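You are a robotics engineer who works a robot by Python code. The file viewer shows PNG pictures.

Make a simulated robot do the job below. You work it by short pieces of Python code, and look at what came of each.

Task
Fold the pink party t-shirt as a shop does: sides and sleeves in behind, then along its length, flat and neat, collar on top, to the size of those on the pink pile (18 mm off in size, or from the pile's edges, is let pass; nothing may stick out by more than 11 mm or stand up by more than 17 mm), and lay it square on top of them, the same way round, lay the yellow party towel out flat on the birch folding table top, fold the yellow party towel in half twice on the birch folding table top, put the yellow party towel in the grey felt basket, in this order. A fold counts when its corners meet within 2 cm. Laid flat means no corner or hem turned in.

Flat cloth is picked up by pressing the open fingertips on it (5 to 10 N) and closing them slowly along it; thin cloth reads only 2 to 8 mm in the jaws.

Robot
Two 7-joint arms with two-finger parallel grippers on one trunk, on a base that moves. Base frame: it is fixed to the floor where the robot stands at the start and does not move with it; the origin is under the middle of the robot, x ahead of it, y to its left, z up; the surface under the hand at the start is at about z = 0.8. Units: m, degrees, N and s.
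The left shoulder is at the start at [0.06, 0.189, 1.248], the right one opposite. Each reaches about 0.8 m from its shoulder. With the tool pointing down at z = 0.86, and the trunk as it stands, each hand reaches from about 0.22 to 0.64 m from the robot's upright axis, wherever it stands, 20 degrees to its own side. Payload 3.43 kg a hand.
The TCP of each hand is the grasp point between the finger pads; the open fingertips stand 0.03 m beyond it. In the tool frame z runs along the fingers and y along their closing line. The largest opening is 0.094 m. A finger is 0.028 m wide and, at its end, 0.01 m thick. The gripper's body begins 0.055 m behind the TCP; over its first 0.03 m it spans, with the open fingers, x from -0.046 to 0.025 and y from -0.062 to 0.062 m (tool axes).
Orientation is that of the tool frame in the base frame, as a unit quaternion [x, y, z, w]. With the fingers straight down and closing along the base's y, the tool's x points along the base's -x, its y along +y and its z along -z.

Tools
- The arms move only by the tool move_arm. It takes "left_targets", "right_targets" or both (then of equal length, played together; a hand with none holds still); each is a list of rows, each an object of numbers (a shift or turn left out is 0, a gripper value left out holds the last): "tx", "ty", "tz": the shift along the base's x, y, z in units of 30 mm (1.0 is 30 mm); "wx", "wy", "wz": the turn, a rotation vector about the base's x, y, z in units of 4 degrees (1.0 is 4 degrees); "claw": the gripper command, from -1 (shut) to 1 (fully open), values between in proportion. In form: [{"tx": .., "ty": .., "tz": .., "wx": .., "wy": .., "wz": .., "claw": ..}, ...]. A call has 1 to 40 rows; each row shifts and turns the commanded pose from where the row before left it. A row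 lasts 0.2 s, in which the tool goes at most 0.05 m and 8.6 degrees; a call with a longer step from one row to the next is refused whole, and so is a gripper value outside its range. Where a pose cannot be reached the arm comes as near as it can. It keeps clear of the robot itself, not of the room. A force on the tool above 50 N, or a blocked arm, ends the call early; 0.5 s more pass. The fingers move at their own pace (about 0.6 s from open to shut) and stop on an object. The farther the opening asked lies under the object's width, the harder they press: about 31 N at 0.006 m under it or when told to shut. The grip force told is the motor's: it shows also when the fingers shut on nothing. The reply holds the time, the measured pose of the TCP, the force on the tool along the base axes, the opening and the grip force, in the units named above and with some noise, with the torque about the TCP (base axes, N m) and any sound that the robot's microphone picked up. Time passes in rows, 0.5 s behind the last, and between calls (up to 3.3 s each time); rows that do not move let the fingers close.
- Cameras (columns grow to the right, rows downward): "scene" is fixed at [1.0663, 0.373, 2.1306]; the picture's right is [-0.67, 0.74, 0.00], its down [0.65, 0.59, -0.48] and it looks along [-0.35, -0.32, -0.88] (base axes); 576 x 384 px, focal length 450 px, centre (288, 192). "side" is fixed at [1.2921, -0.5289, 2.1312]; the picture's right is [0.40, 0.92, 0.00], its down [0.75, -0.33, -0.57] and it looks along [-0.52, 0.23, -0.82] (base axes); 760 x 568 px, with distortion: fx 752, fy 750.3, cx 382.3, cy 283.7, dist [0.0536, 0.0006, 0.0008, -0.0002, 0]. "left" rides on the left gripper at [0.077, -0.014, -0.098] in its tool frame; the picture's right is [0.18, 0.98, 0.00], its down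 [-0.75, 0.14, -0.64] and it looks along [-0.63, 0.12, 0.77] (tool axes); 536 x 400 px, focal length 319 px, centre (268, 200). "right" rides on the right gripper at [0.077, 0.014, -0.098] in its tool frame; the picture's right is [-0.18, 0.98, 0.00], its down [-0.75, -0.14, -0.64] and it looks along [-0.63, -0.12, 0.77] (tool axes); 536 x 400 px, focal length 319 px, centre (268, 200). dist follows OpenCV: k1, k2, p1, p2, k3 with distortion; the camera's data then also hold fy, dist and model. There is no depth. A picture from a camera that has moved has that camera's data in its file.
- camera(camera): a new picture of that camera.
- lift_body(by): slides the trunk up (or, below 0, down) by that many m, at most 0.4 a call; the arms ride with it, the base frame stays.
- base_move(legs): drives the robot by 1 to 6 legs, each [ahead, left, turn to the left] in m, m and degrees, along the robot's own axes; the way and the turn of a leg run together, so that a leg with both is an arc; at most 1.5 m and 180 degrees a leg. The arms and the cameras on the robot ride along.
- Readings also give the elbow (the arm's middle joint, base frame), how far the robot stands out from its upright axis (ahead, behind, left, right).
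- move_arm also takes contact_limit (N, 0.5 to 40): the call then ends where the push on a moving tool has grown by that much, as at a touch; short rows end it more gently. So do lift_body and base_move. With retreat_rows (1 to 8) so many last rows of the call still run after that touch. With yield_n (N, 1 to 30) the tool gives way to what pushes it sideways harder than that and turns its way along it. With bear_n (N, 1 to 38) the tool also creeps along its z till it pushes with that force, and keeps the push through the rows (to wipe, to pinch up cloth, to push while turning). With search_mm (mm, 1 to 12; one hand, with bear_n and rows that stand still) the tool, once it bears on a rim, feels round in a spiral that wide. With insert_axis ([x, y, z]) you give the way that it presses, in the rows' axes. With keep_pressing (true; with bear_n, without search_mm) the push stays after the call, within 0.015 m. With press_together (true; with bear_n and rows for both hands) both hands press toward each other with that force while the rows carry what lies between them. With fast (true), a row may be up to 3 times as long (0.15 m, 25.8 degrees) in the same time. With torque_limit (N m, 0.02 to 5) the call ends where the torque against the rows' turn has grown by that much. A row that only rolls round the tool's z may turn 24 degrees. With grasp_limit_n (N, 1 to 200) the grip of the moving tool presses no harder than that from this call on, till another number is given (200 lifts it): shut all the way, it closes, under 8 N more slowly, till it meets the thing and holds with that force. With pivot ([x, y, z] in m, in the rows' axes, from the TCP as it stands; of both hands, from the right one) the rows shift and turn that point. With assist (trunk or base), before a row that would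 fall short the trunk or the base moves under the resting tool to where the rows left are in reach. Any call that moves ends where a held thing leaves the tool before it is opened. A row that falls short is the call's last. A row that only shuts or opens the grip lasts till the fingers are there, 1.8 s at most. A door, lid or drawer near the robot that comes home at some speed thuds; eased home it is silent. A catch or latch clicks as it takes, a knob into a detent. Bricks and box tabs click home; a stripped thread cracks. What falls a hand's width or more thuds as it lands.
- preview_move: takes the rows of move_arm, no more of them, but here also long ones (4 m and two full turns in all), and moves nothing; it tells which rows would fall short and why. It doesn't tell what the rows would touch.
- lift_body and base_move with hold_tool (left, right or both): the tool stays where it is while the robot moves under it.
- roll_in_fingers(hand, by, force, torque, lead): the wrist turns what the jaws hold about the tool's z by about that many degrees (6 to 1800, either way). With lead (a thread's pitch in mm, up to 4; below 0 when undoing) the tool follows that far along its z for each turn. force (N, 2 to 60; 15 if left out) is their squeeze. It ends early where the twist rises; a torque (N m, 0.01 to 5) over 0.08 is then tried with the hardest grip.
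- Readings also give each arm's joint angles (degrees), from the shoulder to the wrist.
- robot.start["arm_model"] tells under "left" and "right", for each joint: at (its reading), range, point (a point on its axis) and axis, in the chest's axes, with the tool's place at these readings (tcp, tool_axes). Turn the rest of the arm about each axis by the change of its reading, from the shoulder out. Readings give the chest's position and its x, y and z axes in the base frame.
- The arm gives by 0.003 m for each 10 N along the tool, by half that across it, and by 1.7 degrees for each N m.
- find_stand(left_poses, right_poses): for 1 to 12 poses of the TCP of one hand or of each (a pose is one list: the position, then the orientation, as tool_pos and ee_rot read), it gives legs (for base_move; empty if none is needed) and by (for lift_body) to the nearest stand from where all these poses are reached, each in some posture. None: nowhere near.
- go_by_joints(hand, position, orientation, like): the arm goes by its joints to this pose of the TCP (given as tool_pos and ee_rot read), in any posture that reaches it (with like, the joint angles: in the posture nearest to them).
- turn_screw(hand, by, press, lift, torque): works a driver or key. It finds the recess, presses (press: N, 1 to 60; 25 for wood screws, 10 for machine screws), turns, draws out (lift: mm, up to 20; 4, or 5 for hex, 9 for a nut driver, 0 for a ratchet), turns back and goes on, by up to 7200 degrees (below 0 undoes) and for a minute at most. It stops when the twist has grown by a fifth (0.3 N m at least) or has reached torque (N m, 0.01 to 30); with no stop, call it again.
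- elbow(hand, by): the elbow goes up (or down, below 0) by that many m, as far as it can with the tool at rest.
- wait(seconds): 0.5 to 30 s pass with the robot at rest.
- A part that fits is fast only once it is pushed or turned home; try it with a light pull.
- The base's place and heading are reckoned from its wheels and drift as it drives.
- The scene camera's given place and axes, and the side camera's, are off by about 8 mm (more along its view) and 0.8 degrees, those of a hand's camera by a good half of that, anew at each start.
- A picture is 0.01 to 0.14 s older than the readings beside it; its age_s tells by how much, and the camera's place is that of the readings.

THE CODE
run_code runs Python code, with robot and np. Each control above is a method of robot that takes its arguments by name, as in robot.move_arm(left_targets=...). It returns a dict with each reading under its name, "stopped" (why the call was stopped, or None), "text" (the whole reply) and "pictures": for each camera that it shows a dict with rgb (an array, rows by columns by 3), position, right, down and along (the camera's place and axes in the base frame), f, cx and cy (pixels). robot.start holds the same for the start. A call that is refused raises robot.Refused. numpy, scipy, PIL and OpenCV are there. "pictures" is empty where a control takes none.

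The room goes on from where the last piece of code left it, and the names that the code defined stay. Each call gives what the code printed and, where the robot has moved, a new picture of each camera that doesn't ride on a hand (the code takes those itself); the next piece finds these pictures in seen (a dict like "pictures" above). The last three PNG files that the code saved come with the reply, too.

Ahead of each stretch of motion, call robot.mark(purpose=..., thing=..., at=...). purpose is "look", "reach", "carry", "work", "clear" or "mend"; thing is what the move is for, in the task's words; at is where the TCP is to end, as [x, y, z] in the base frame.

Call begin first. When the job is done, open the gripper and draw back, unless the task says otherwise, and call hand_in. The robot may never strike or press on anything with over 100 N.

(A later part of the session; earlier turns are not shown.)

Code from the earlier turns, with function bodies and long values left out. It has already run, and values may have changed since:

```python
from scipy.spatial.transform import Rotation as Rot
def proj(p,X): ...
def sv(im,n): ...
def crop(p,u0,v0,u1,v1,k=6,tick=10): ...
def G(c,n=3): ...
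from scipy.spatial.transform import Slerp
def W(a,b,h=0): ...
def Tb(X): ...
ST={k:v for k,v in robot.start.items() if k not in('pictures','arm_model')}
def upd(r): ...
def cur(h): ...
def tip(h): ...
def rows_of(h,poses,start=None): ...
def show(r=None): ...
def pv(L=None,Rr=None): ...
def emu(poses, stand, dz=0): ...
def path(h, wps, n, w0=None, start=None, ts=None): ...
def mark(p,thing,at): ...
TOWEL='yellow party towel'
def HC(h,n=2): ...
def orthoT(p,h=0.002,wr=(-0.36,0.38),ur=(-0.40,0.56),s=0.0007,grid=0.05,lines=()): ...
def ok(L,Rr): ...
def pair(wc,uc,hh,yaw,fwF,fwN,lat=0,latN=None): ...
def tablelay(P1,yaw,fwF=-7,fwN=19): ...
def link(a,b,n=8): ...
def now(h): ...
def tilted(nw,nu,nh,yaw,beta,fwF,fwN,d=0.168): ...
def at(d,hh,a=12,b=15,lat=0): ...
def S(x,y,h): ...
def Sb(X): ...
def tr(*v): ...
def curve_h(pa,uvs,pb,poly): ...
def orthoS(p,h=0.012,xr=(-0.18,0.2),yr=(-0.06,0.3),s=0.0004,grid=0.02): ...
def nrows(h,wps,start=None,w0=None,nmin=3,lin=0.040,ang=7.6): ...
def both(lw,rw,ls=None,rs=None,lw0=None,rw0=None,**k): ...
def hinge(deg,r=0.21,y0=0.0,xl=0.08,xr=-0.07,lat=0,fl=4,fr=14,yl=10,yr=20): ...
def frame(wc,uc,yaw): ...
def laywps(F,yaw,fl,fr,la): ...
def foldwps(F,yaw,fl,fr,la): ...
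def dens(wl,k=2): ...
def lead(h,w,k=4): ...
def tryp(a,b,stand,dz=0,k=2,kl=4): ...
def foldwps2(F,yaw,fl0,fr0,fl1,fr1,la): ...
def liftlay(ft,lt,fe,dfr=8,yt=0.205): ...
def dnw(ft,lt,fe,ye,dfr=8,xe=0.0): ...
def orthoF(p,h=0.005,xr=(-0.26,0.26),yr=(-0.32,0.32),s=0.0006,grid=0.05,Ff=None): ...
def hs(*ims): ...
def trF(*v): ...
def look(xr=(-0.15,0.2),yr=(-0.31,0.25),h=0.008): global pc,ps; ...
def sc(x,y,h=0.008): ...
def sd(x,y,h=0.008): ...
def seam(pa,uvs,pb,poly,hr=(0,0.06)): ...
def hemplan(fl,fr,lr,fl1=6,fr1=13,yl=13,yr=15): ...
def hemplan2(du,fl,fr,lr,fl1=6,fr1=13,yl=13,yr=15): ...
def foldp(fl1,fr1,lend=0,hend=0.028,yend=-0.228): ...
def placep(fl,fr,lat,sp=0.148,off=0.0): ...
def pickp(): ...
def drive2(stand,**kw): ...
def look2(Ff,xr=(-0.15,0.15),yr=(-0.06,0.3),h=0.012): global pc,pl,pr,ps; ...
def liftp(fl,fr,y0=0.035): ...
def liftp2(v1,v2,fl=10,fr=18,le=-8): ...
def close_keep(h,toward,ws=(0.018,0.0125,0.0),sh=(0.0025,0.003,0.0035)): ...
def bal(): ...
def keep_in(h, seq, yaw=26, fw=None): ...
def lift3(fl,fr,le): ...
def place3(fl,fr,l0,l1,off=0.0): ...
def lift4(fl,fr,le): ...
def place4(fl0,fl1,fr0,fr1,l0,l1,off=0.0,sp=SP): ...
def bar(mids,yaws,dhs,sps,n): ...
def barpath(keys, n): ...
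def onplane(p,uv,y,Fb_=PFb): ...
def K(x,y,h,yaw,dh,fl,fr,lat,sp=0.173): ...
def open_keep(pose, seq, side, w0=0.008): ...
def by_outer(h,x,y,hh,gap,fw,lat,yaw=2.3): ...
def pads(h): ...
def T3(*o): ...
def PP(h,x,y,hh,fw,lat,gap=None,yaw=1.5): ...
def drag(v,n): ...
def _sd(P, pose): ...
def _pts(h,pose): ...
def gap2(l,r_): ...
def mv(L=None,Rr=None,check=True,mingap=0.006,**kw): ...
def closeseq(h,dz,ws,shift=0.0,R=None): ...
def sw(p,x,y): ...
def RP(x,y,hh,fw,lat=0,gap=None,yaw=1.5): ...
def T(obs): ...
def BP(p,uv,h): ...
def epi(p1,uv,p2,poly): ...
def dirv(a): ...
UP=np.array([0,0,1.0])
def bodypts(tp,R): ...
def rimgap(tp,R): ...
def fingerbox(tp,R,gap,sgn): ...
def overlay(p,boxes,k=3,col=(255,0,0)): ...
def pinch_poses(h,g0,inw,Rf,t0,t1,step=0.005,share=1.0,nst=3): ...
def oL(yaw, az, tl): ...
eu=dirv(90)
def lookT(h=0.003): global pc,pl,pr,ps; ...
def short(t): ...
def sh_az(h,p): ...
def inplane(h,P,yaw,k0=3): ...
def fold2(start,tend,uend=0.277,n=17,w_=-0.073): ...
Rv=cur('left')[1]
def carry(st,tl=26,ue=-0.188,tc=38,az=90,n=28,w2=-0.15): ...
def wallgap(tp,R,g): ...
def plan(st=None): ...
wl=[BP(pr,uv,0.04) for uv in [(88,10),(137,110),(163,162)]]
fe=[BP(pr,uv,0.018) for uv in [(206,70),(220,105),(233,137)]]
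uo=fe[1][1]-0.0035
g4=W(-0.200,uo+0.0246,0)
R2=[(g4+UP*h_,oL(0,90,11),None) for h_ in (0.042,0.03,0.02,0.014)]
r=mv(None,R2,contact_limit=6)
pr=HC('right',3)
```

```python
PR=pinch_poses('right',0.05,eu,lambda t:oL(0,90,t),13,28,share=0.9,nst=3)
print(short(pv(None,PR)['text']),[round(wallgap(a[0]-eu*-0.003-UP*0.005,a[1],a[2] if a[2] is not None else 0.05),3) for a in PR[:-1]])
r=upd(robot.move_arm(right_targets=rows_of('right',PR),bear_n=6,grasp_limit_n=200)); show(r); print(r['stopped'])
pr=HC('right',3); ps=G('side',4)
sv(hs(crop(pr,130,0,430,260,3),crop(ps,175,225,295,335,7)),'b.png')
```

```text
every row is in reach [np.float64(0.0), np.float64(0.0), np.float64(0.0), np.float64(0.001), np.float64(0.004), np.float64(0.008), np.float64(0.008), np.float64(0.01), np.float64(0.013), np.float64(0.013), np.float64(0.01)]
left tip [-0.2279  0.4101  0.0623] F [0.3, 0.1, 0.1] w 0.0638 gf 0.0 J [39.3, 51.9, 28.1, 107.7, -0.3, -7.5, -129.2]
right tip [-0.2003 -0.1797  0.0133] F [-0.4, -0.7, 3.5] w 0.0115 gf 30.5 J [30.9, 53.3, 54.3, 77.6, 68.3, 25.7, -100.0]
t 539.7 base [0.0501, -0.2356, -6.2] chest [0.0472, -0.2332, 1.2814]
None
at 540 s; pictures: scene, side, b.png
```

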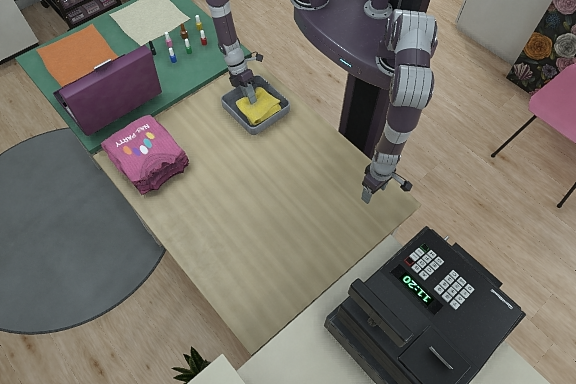

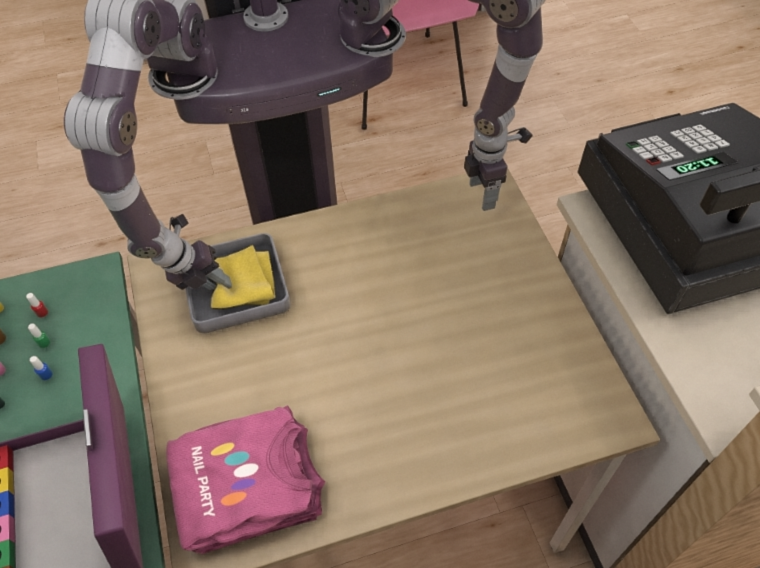

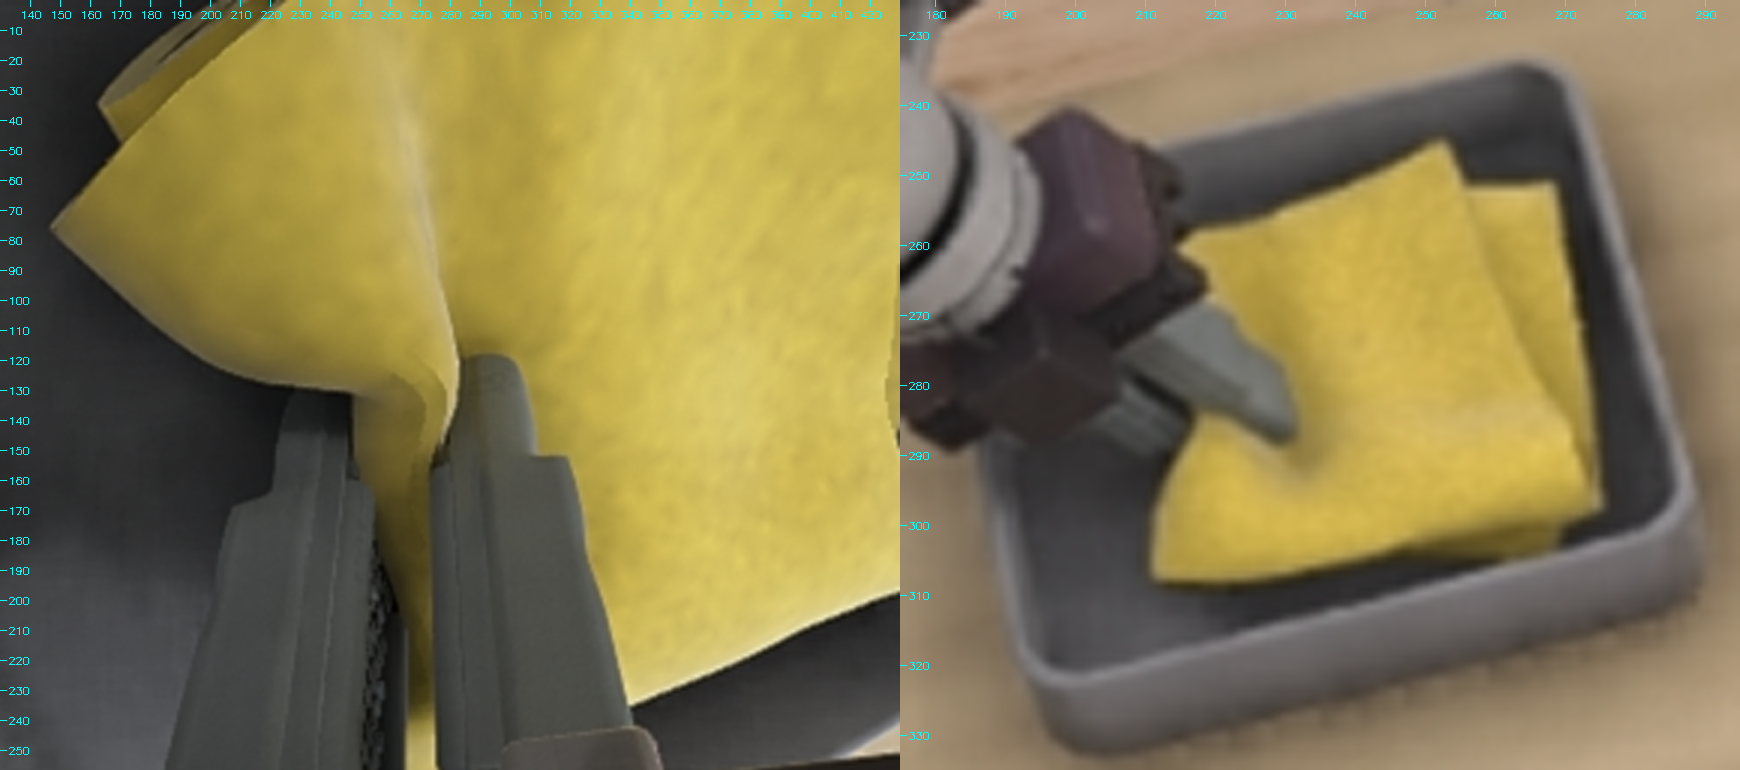

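```python
wp=[(W(-0.2,-0.165,0.07),oL(0,90,22),None),(W(-0.2,-0.13,0.145),oL(0,90,16),None),(W(-0.198,-0.06,0.19),oL(0,90,13),None),(W(-0.197,0.10,0.175),oL(0,90,12),None),(W(-0.197,0.20,0.14),oL(0,90,12),None)]
C_=path('right',wp,20)
print(short(pv(None,C_)['text']))
mark('mend',TOWEL,wp[-1][0])
r=mv(None,C_); print(r['stopped'])
pr=HC('right',1); ps=G('side',3); pc=G('scene',4); pl=HC('left',2)
sv(hs(crop(ps,340,150,490,290,5),crop(pc,280,110,370,200,8)),'a.png'); sv(np.hstack([pl['rgb'],pr['rgb']]),'b.png')
```

```text
every row is in reach
left tip [-0.2278  0.4108  0.062 ] F [0.3, 0.0, 0.2] w 0.0638 gf 0.1 J [39.2, 51.8, 28.2, 107.8, 0.0, -7.7, -129.3]
right tip [-0.1966  0.2029  0.1389] F [0.2, 0.3, -0.2] w 0.0108 gf 29.1 J [-50.6, 58.7, -3.0, 110.2, 59.7, 8.8, -7.6]
t 544.2 base [0.0501, -0.2356, -6.2] chest [0.0477, -0.2311, 1.2815]
None
at 545 s; pictures: scene, side, a.png, b.png
```

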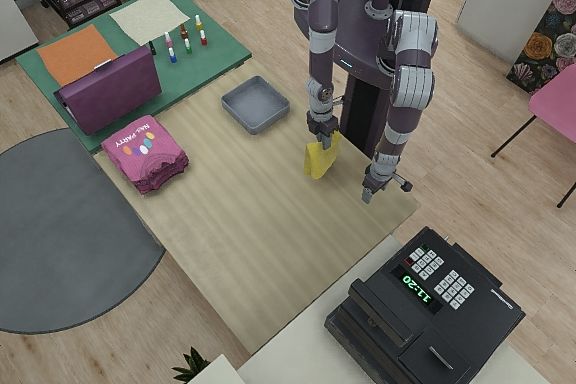

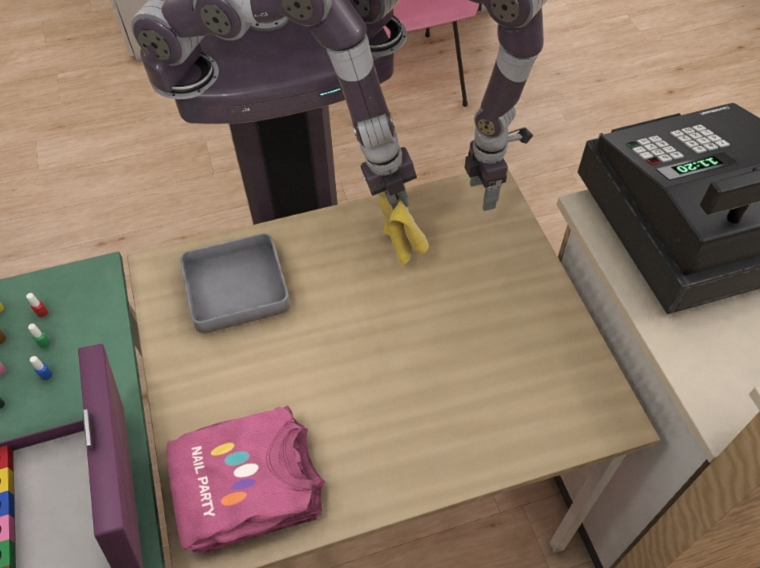

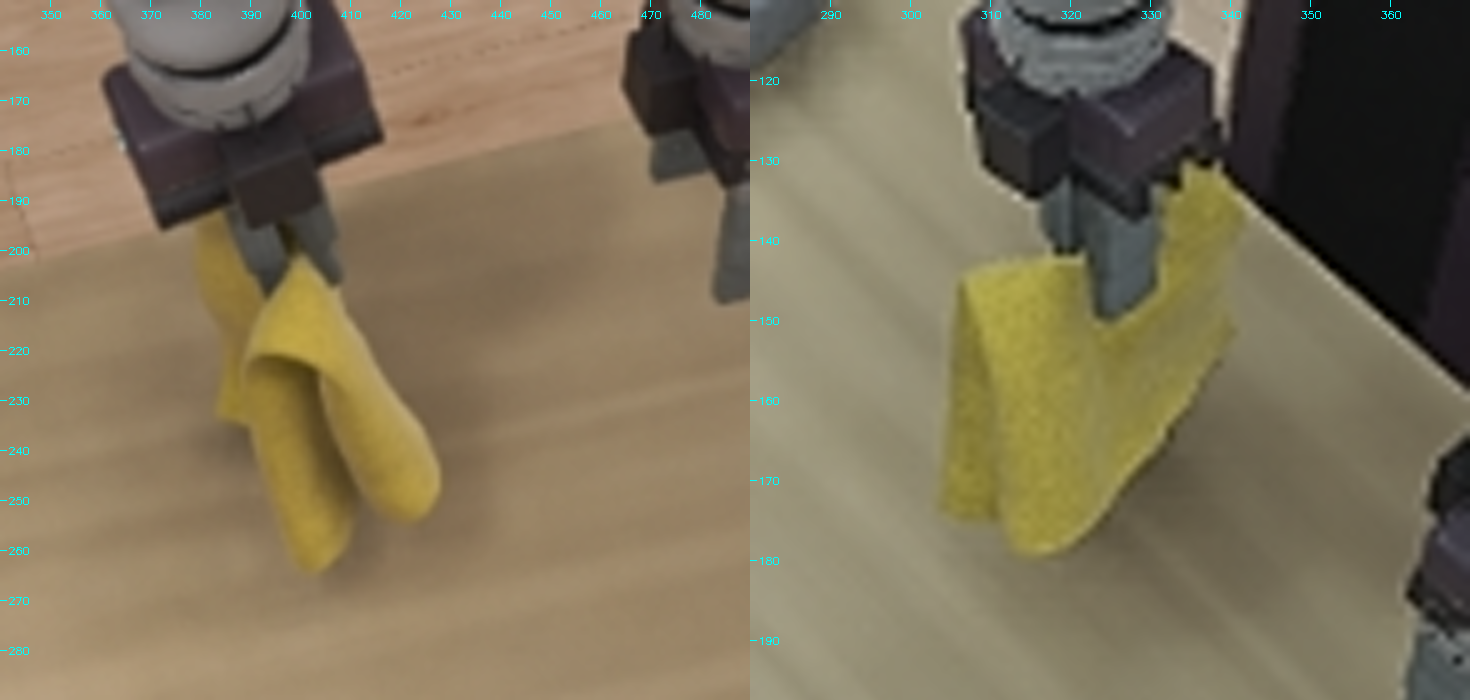

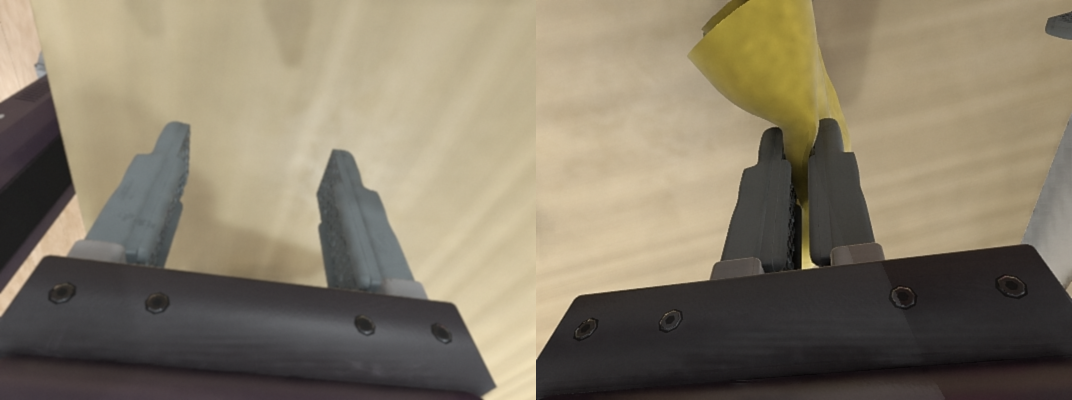

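```python
wp=[(W(-0.197,0.165,0.113),oL(0,90,15),None),(W(-0.197,0.11,0.08),oL(0,90,22),None),(W(-0.197,0.06,0.042),oL(0,90,29),None),(W(-0.197,0.025,0.02),oL(0,90,32),None)]
lw=[(W(-0.24,0.34,0.066),Rv,None),(W(-0.258,0.235,0.065),Rv,None)]
L,Rr=both(lw,wp,lin=0.02)
t=short(ok(L,Rr)[1]); print(len(L),t,round(min(gap2(a,b) for a,b in zip(L,Rr)),3))
if 'every row' in t:
    mark('mend',TOWEL,wp[-1][0])
    r=mv(L,Rr); print(r['stopped'])
    pr=HC('right',2); ps=G('side',6); pc=G('scene',8); pl=HC('left',4)
    kt=dict(wr=(-0.33,-0.07),ur=(-0.04,0.22),s=0.0004)
    sv(hs(orthoT(ps,0.012,**kt),orthoT(pc,0.012,**kt)),'a.png'); sv(crop(pl,160,130,420,300,5),'b.png'); sv(crop(pr,0,0,536,400,2),'c.png')
```

```text
15 every row is in reach 0.113
left tip [-0.2578  0.2347  0.0658] F [0.2, 0.1, 0.2] w 0.0638 gf 0.2 J [1.7, 46.7, 36.9, 122.4, -0.5, -25.9, -91.8]
right tip [-0.1982  0.0235  0.0192] F [0.5, 0.2, -0.3] w 0.0104 gf 27.8 J [-11.0, 40.2, 74.1, 70.6, 109.7, 33.0, -99.6]
t 548.3 base [0.0501, -0.2356, -6.2] chest [0.0475, -0.233, 1.2695]
None
at 548 s; pictures: scene, side, a.png, b.png, c.png
```

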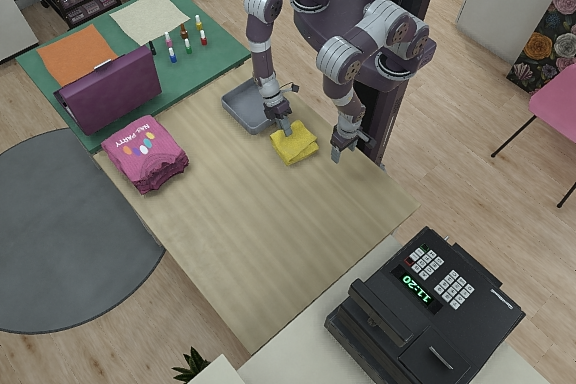

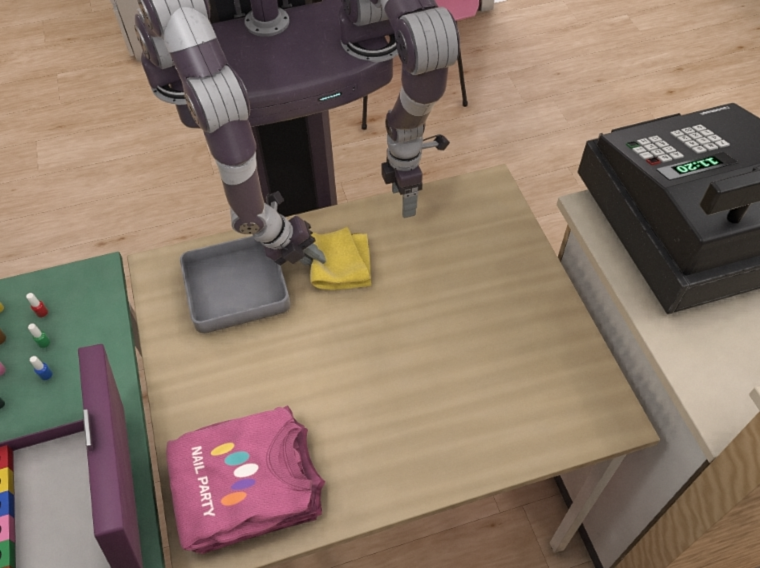

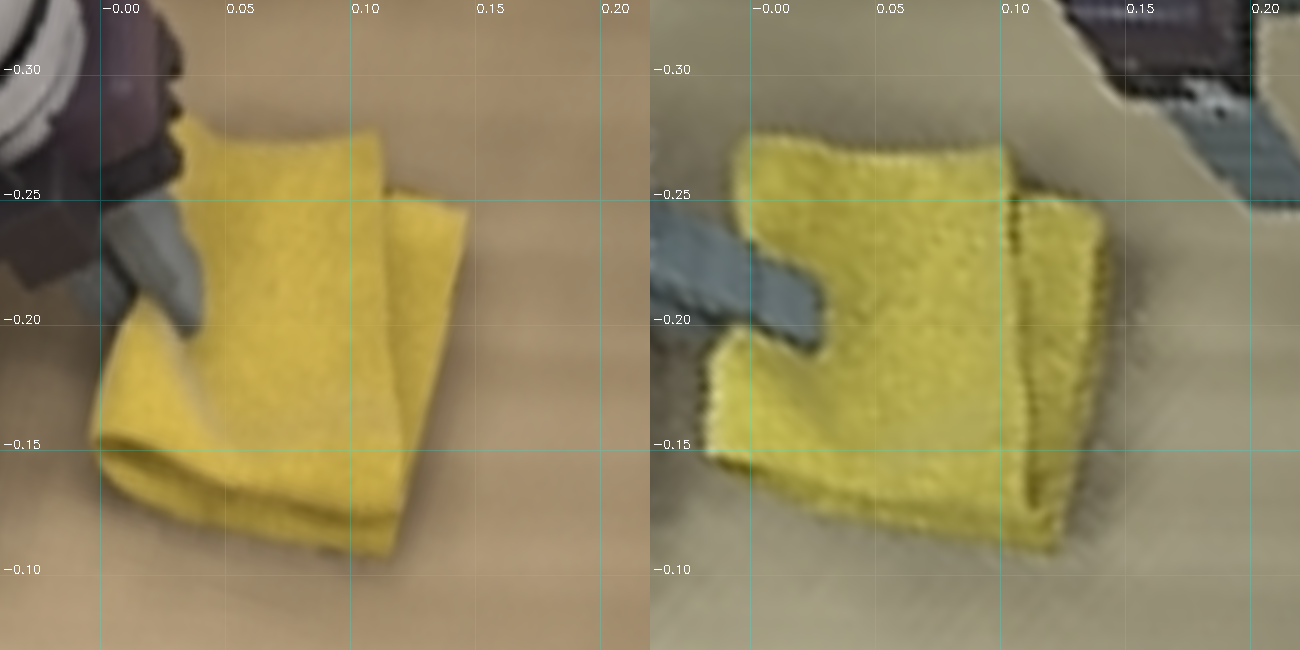

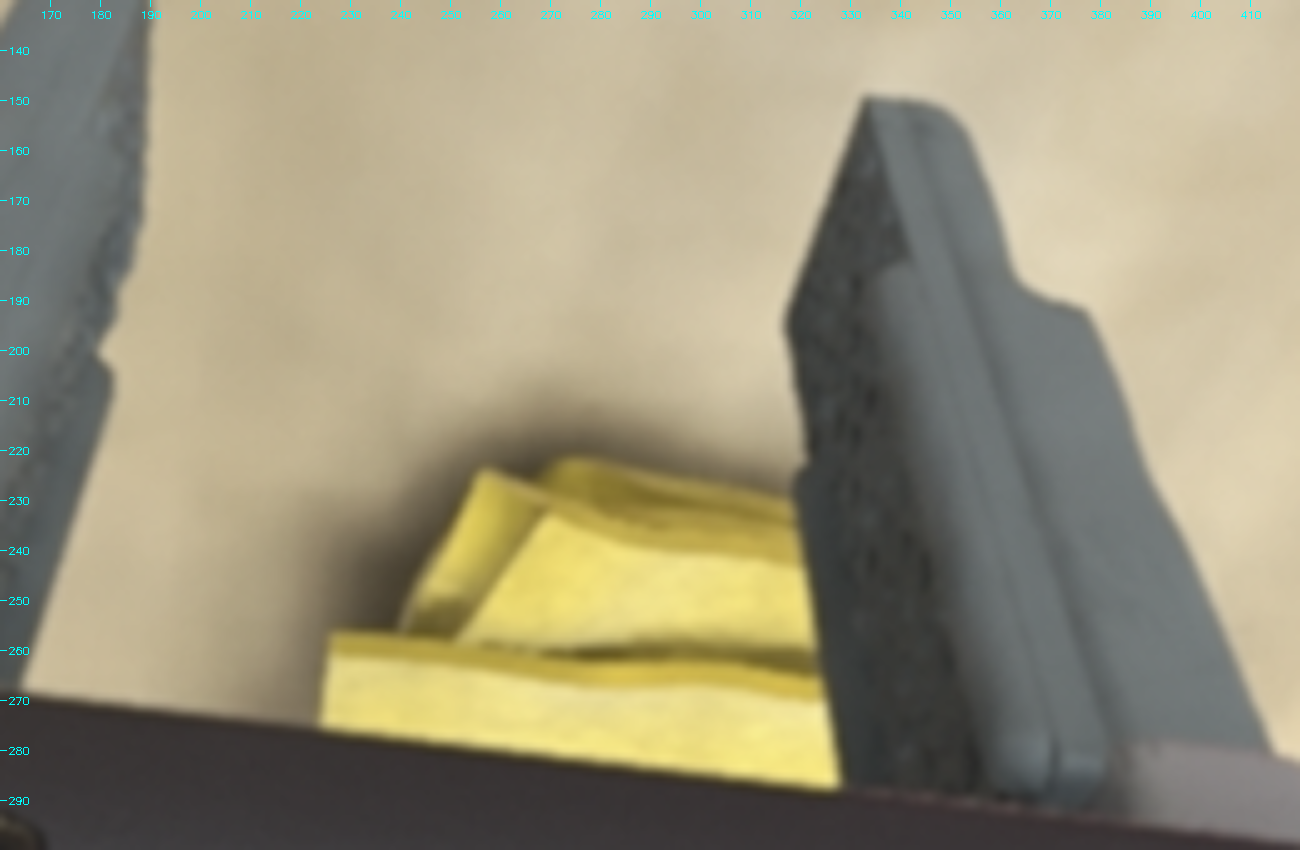

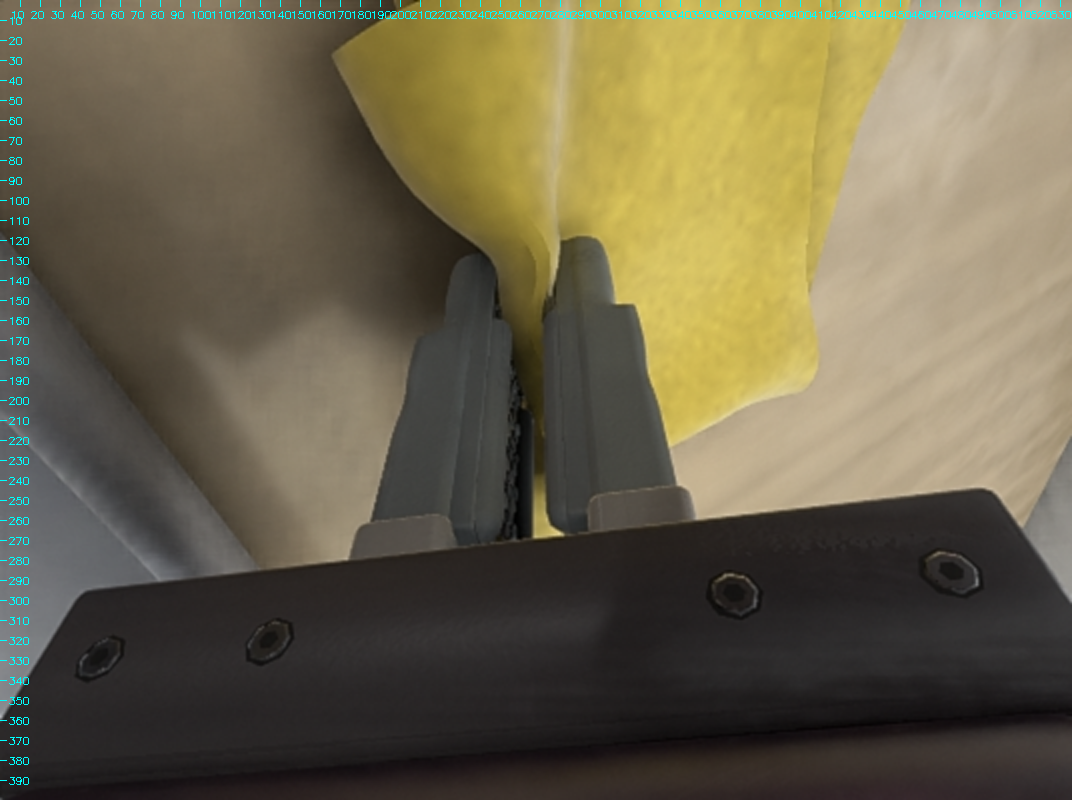

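```python
p=tip('right')
seq=[(0.001,0.002,30,0.02),(0.005,0.005,27,0.034),(0.012,0.009,24,0.046),(0.018,0.02,21,0.05),(0.02,0.036,18,0.05),(0.02,0.052,16,0.05)]
Rr=[(p-eu*a+UP*b,oL(0,90,t),c) for a,b,t,c in seq]
L=path('left',[(W(-0.25,0.185,0.06),Rv,0.064)],6)
t=short(ok(L,Rr)[1]); print(t,round(min(gap2(a,b) for a,b in zip(L,Rr)),3))
mark('mend',TOWEL,Rr[-1][0])
plA=pl
r=mv(L,Rr); print(r['stopped'])
pr=HC('right',3); ps=G('side',6); pc=G('scene',8); pl=HC('left',4)
sv(hs(orthoT(ps,0.012,**kt),orthoT(pc,0.012,**kt)),'a.png'); sv(crop(pl,160,90,460,300,4),'b.png'); sv(crop(pr,0,0,536,400,2),'c.png')
```

```text
every row is in reach 0.098
left tip [-0.2501  0.1859  0.06  ] F [0.4, 0.2, 0.1] w 0.0638 gf 0.0 J [-12.6, 47.7, 36.5, 120.2, -0.1, -24.7, -77.8]
right tip [-0.1977  0.003   0.0715] F [0.4, 0.1, -0.1] w 0.0504 gf 0.0 J [-19.2, 24.5, 68.9, 86.6, 110.0, 16.2, -90.1]
t 550.7 base [0.0501, -0.2356, -6.2] chest [0.0473, -0.2334, 1.2695]
None
at 551 s; pictures: scene, side, a.png, b.png, c.png
```

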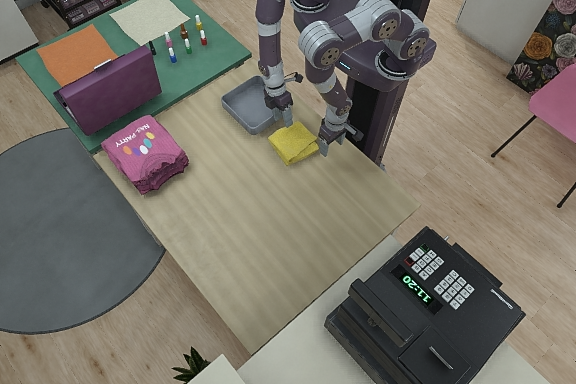

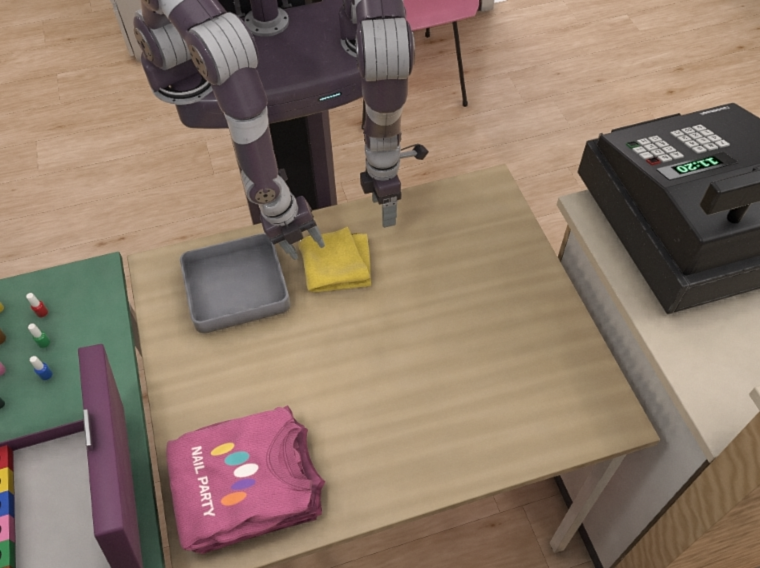

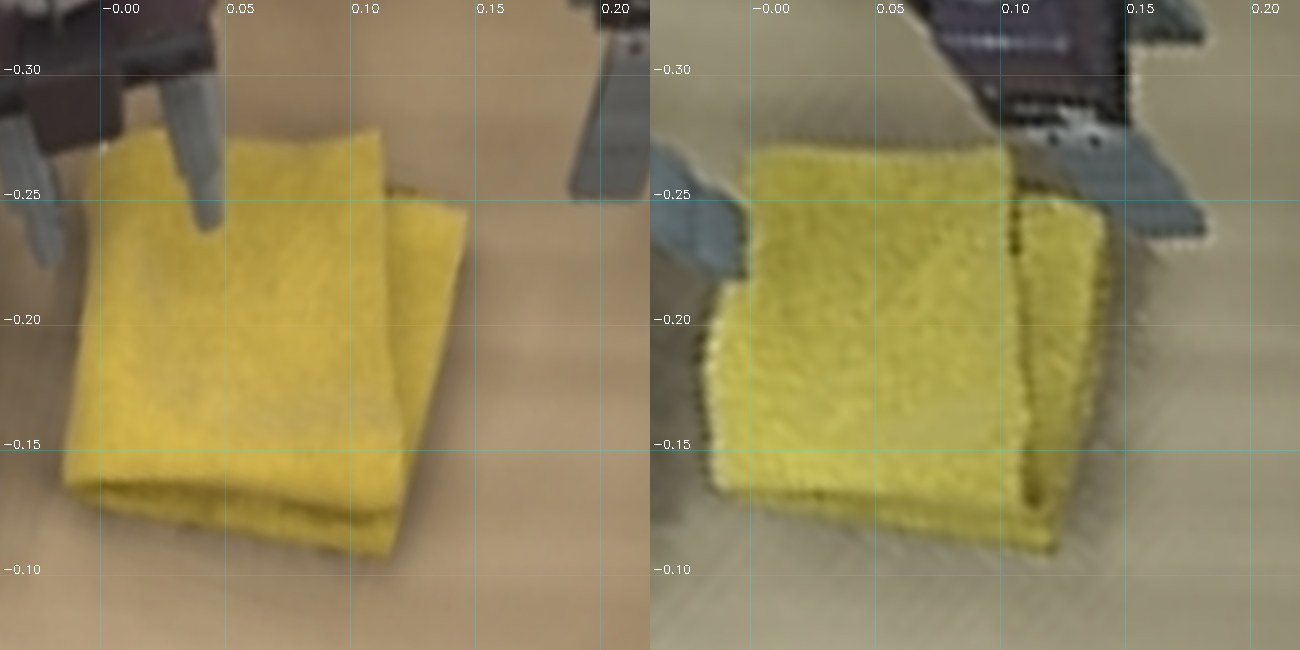

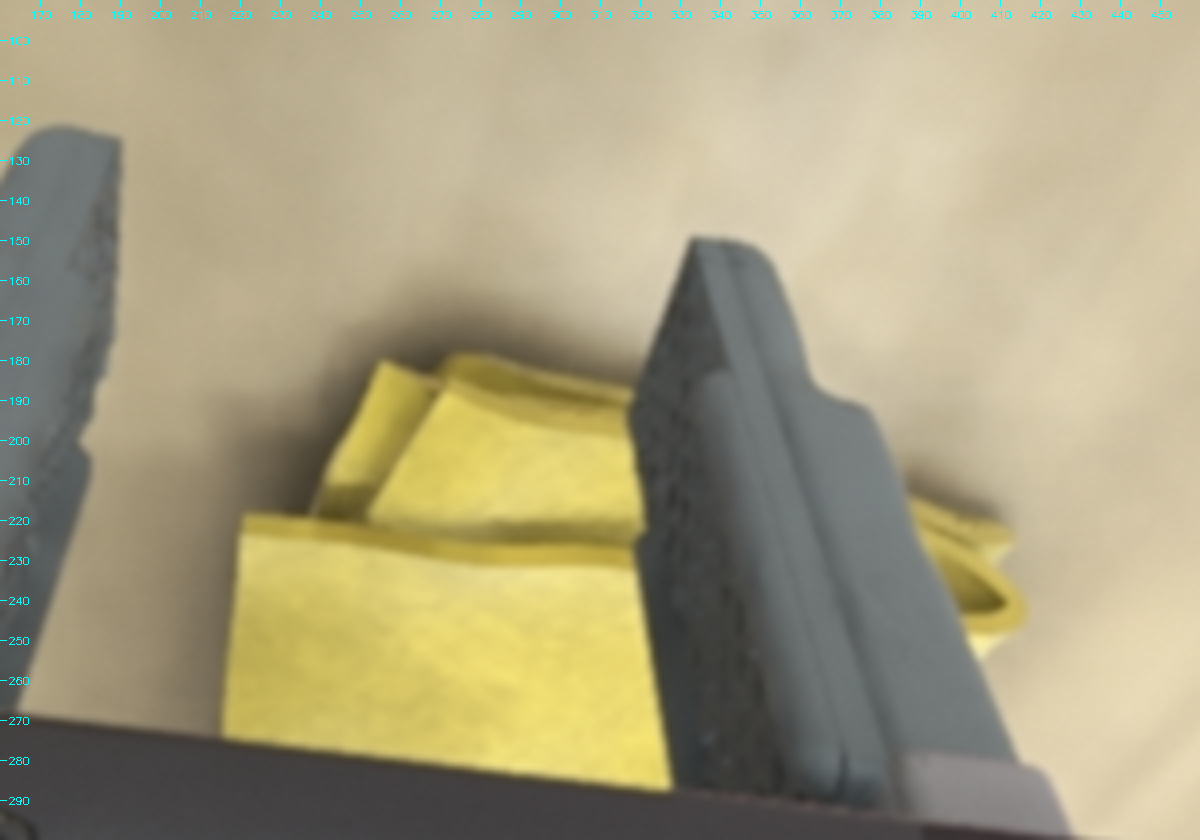

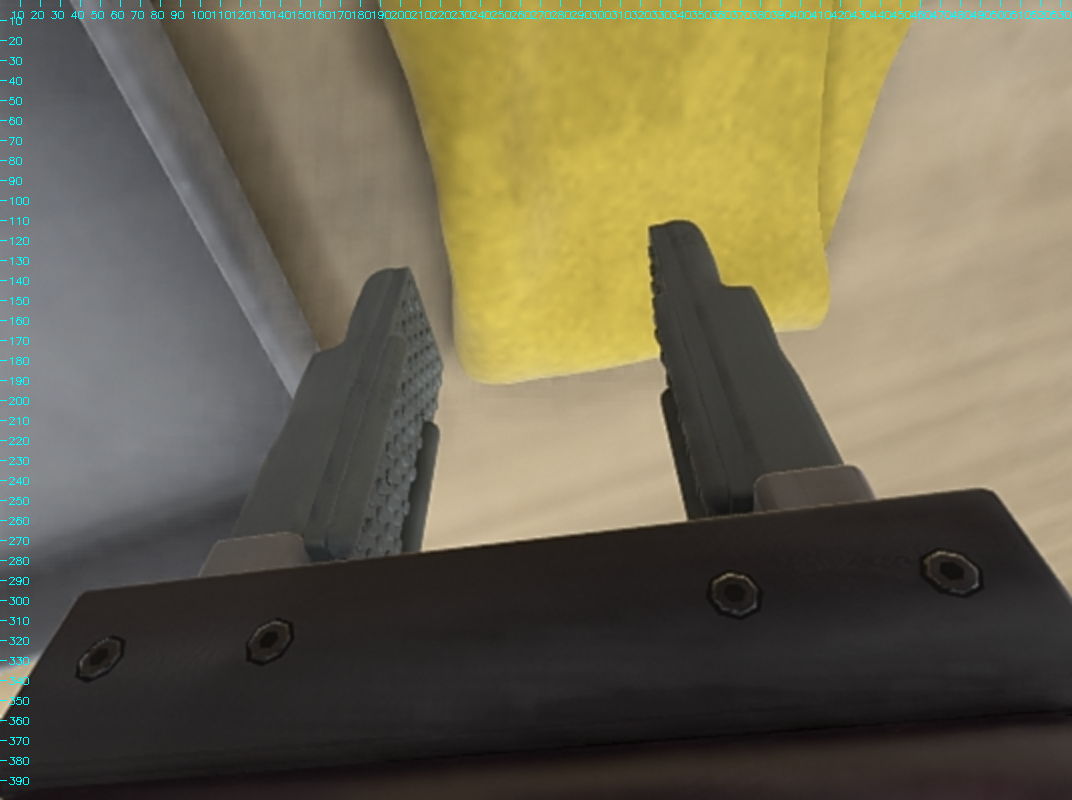

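```python
K=[T([(plA,a),(pl,b)]) for a,b in [((272,223),(273,180)),((257,224.5),(255.5,181)),((270,231),(272,186.5)),((226,258.5),(220.5,221))]]
for k_ in K: print(k_)
hemA=[(226,258.5),(250,260.5),(270,263),(285,265),(300,264.5),(323,267.5)]
for uv in [(245,223),(275,228),(300,228)]: print(epi(pl,uv,plA,hemA))
print('c4 side/scene',T([(ps,tuple(np.ravel(proj(ps,W(-0.278,0.111,0.012)))[:2])),(pc,tuple(np.ravel(proj(pc,W(-0.272,0.102,0.012)))[:2]))]))
c4=W(*K[3][0])
for ang,tl,yaw in [(45,50,None),(60,50,None),(20,45,None),(0,45,None),(-30,50,None),(-60,50,None),(-90,45,None)]:
    for flip in (0,180):
        yw=-90+ang+flip
        if yw>100: yw-=360
        Rg=oL(yw,ang,tl); g=c4+dirv(ang)*0.02+UP*0.004
        P=path('left',[(g-dirv(ang)*0.04+UP*0.03,Rg,0.03),(g,Rg,0.03)],16)
        print(ang,tl,yw,short(pv(P,None)['text'])[:150],round(min(gap2(a,(tip('right'),cur('right')[1])) for a in P),3))
```

```text
(array([-2.290e-01,  1.338e-01, -2.000e-04]), [0.0004, 0.0004])
(array([-0.2419,  0.1338,  0.0042]), [0.0004, 0.0004])
(array([-0.2312,  0.139 ,  0.0147]), [0.0, 0.0])
(array([-0.2628,  0.1063,  0.0216]), [0.0002, 0.0002])
(array([-0.2451,  0.1075,  0.0216]), 0.0001)
(array([-0.2217,  0.1013,  0.0162]), 0.0001)
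(array([-0.2047,  0.1107,  0.0223]), 0.0)
c4 side/scene (array([-0.2651,  0.1087,  0.0267]), [0.001, 0.001])
45 50 -45 left hand: row 4, 5, 6, 7, 8, 9, 10, 11, 12 (row 4: the arm would meet the robot's body; short by 0.003 m and 1.0 degrees; the last pose is in reach w 0.007
45 50 -225 left hand: row 5, 6, 7, 8, 9, 10, 11, 12, 13, 14, 15, 16 (row 5: the arm would meet the other arm; short by 0.004 m and 3.0 degrees; the last pose is  -0.047
60 50 -30 left hand: row 5, 6, 7, 8, 9, 10, 11, 12 (row 5: the arm would meet the other arm; short by 0.013 m and 5.0 degrees; the last pose is in reach with th -0.022
60 50 -210 left hand: row 5, 6, 7, 8, 9, 10, 11, 12, 13, 14, 15, 16 (row 5: the arm would meet the other arm; short by 0.004 m and 2.0 degrees; the last pose is  -0.064
20 45 -70 left hand: row 4, 5, 6, 7, 8, 9, 10, 11, 12 (row 4: the arm would meet the robot's body; short by 0.005 m and 1.0 degrees; the last pose is in reach w 0.037
20 45 -250 left hand: row 6, 7, 8, 9, 10, 11, 12, 13, 14, 15, 16 (row 6: the arm would meet the other arm; short by 0.006 m and 7.0 degrees; the last pose is in  -0.019
0 45 -90 left hand: row 4, 5, 6, 7, 8, 9, 10, 11, 12 (row 4: the arm would meet the robot's body; short by 0.006 m and 2.0 degrees; the last pose is in reach w 0.049
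0 45 90 left hand: row 5, 6, 7, 8, 9, 10, 11, 12, 13, 14, 15, 16 (row 5: the arm would meet the robot's body; short by 0.003 m and 4.0 degrees; the last pose  0.008
-30 50 -120 left hand: row 4, 5, 6, 7, 8, 9, 10, 11, 12 (row 4: the arm would meet the robot's body; short by 0.005 m and 3.0 degrees) 0.081
-30 50 60 left hand: row 8, 9, 10, 11, 12, 13, 14, 15, 16 (row 8: the arm would meet the robot's body; short by 0.009 m and 17.0 degrees; another posture of the 0.081
-60 50 -150 left hand: row 5, 6, 7, 8, 9, 10, 11, 12 (row 5: the arm would meet the robot's body; short by 0.006 m and 7.0 degrees; another posture of the arm rea 0.087
-60 50 30 every row is in reach 0.093
-90 45 -180 every row is in reach 0.066
-90 45 0 every row is in reach 0.062
at 551 s; pictures: scene, side
```

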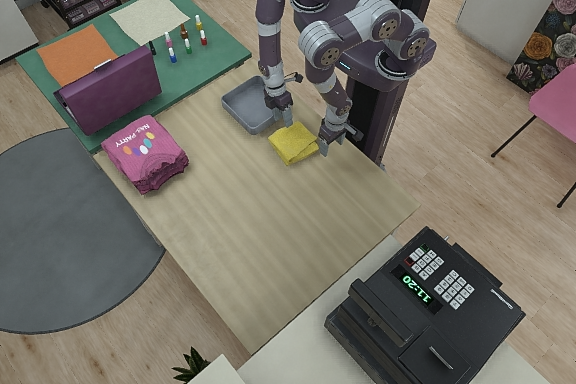

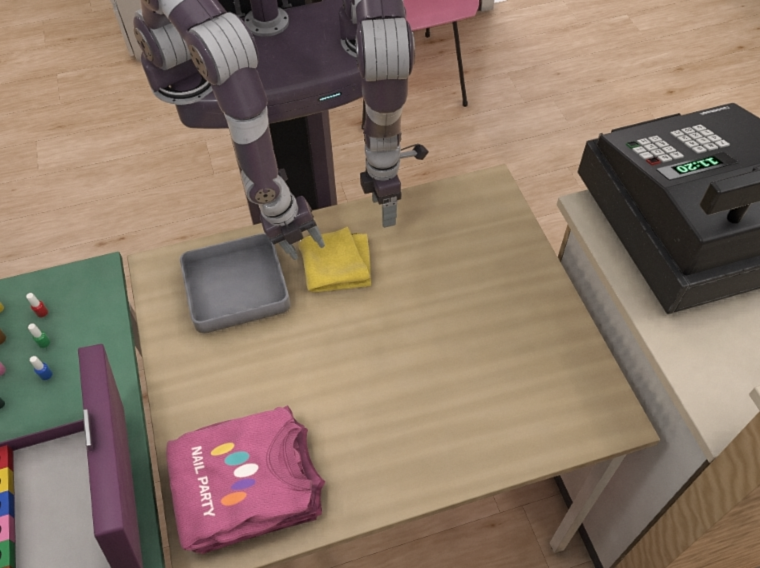

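```python
print('l2 edge',BP(pl,(238,218),0.005),'l3 edge',BP(pl,(252,219),0.014),'l4 edge',BP(pl,(216,270),0.02))
ang=-96; Rg=oL(90+ang,ang,48)
g=c4+dirv(ang)*0.02+dirv(ang+90)*(-0.0005)+UP*0.004
pre=g-dirv(ang)*0.04+UP*0.006
P=path('left',[(pre+UP*0.03+eu*0.01,Slerp([0,1],Rot.concatenate([cur('left')[1],Rg]))(0.85),0.034),(pre,Rg,0.03)],17)
print(np.round(Tb(g),4),short(pv(P+[(g,Rg,None)],None)['text']),round(min(gap2(a,(tip('right'),cur('right')[1])) for a in P+[(g,Rg,None)]),3))
mark('mend',TOWEL,g)
r=mv(P,None)
pl=HC('left',4)
sv(overlay(pl,[fingerbox(g,Rg,0.03,s) for s in (1,-1)],k=3)[0:900,200:1500],'b.png')
```

```text
l2 edge [-0.2502  0.0958  0.005 ] l3 edge [-0.2401  0.1053  0.014 ] l4 edge [-0.2617  0.0462  0.02  ]
[-0.2654  0.0865  0.0256] every row is in reach 0.062
left tip [-0.2624  0.127   0.0312] F [0.9, -0.7, -0.5] w 0.0298 gf 0.0 J [19.1, 86.0, 4.8, 118.3, -86.5, -42.2, 49.4]
right tip [-0.1976  0.0036  0.0715] F [0.1, 0.1, 0.4] w 0.0504 gf 0.0 J [-19.2, 24.4, 69.0, 86.6, 110.1, 16.2, -90.1]
t 554.4 base [0.0501, -0.2356, -6.2] chest [0.0475, -0.2326, 1.2695]
at 554 s; pictures: scene, side, b.png
```

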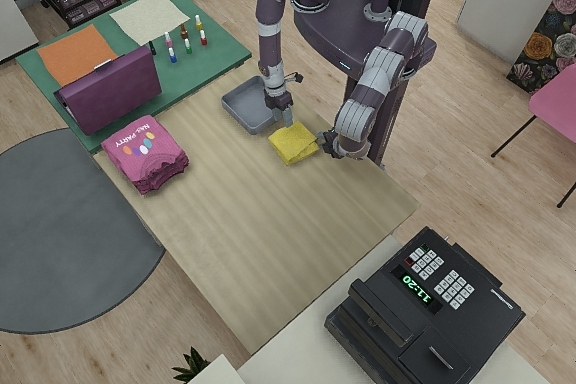

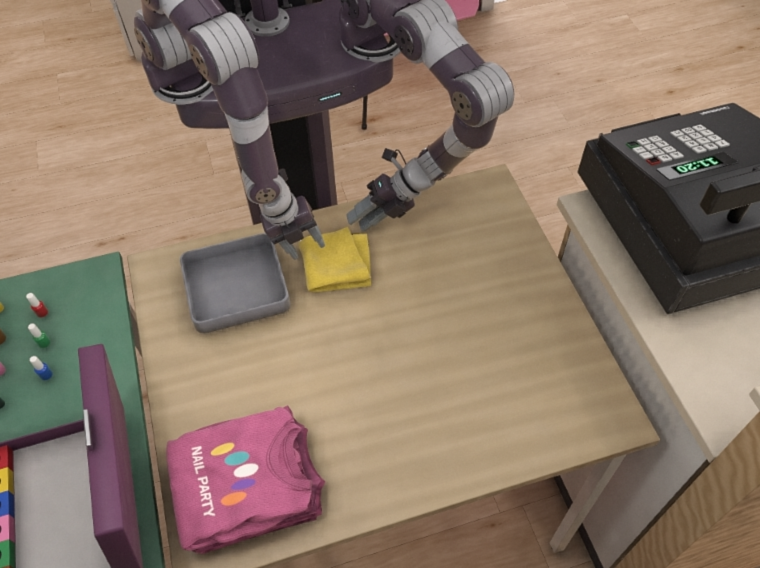

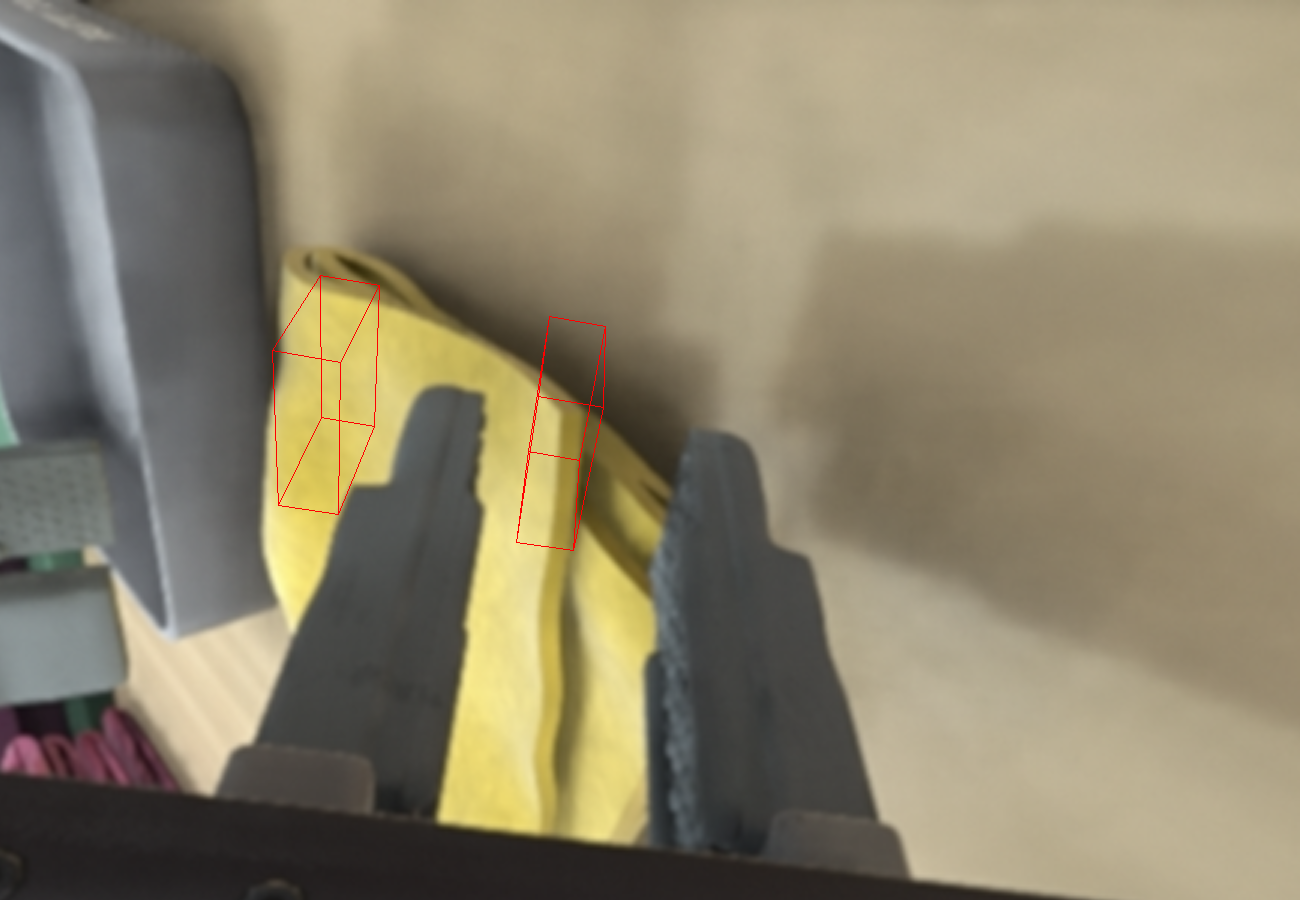

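```python
a=T([(pl,(256.7-5,135+7)),(plA,(226-3,258.5+4))]); print(a,T([(pl,(256.7,135)),(plA,(226,258.5))]))
c4=W(*a[0])
g=c4+dirv(ang)*0.019+dirv(ang+90)*(-0.002)+UP*0.005
print(np.round(Tb(g),4))
p=tip('left')
mid=g-dirv(ang)*0.02+UP*0.0
P=[((p+mid)/2-UP*0.001,Rg,None),(mid,Rg,None),((mid+g)/2,Rg,None),(g,Rg,None)]
r=mv(P,None)
pl=HC('left',4)
sv(crop(pl,130,30,400,280,4),'b.png')
```

```text
(array([-0.265 ,  0.1112,  0.0263]), [0.003, 0.003]) (array([-0.263 ,  0.1027,  0.0151]), [0.0028, 0.0028])
[-0.269   0.0925  0.0313]
left tip [-0.2685  0.0918  0.0313] F [1.1, -0.8, -0.6] w 0.0298 gf 0.1 J [10.2, 85.6, 7.6, 119.3, -75.4, -47.3, 45.1]
right tip [-0.1976  0.0032  0.0715] F [-0.1, 0.2, 0.2] w 0.0504 gf 0.0 J [-19.2, 24.4, 69.0, 86.6, 110.1, 16.2, -90.1]
t 555.7 base [0.0502, -0.2356, -6.2] chest [0.0474, -0.2333, 1.2695]
at 556 s; pictures: scene, side, b.png
```

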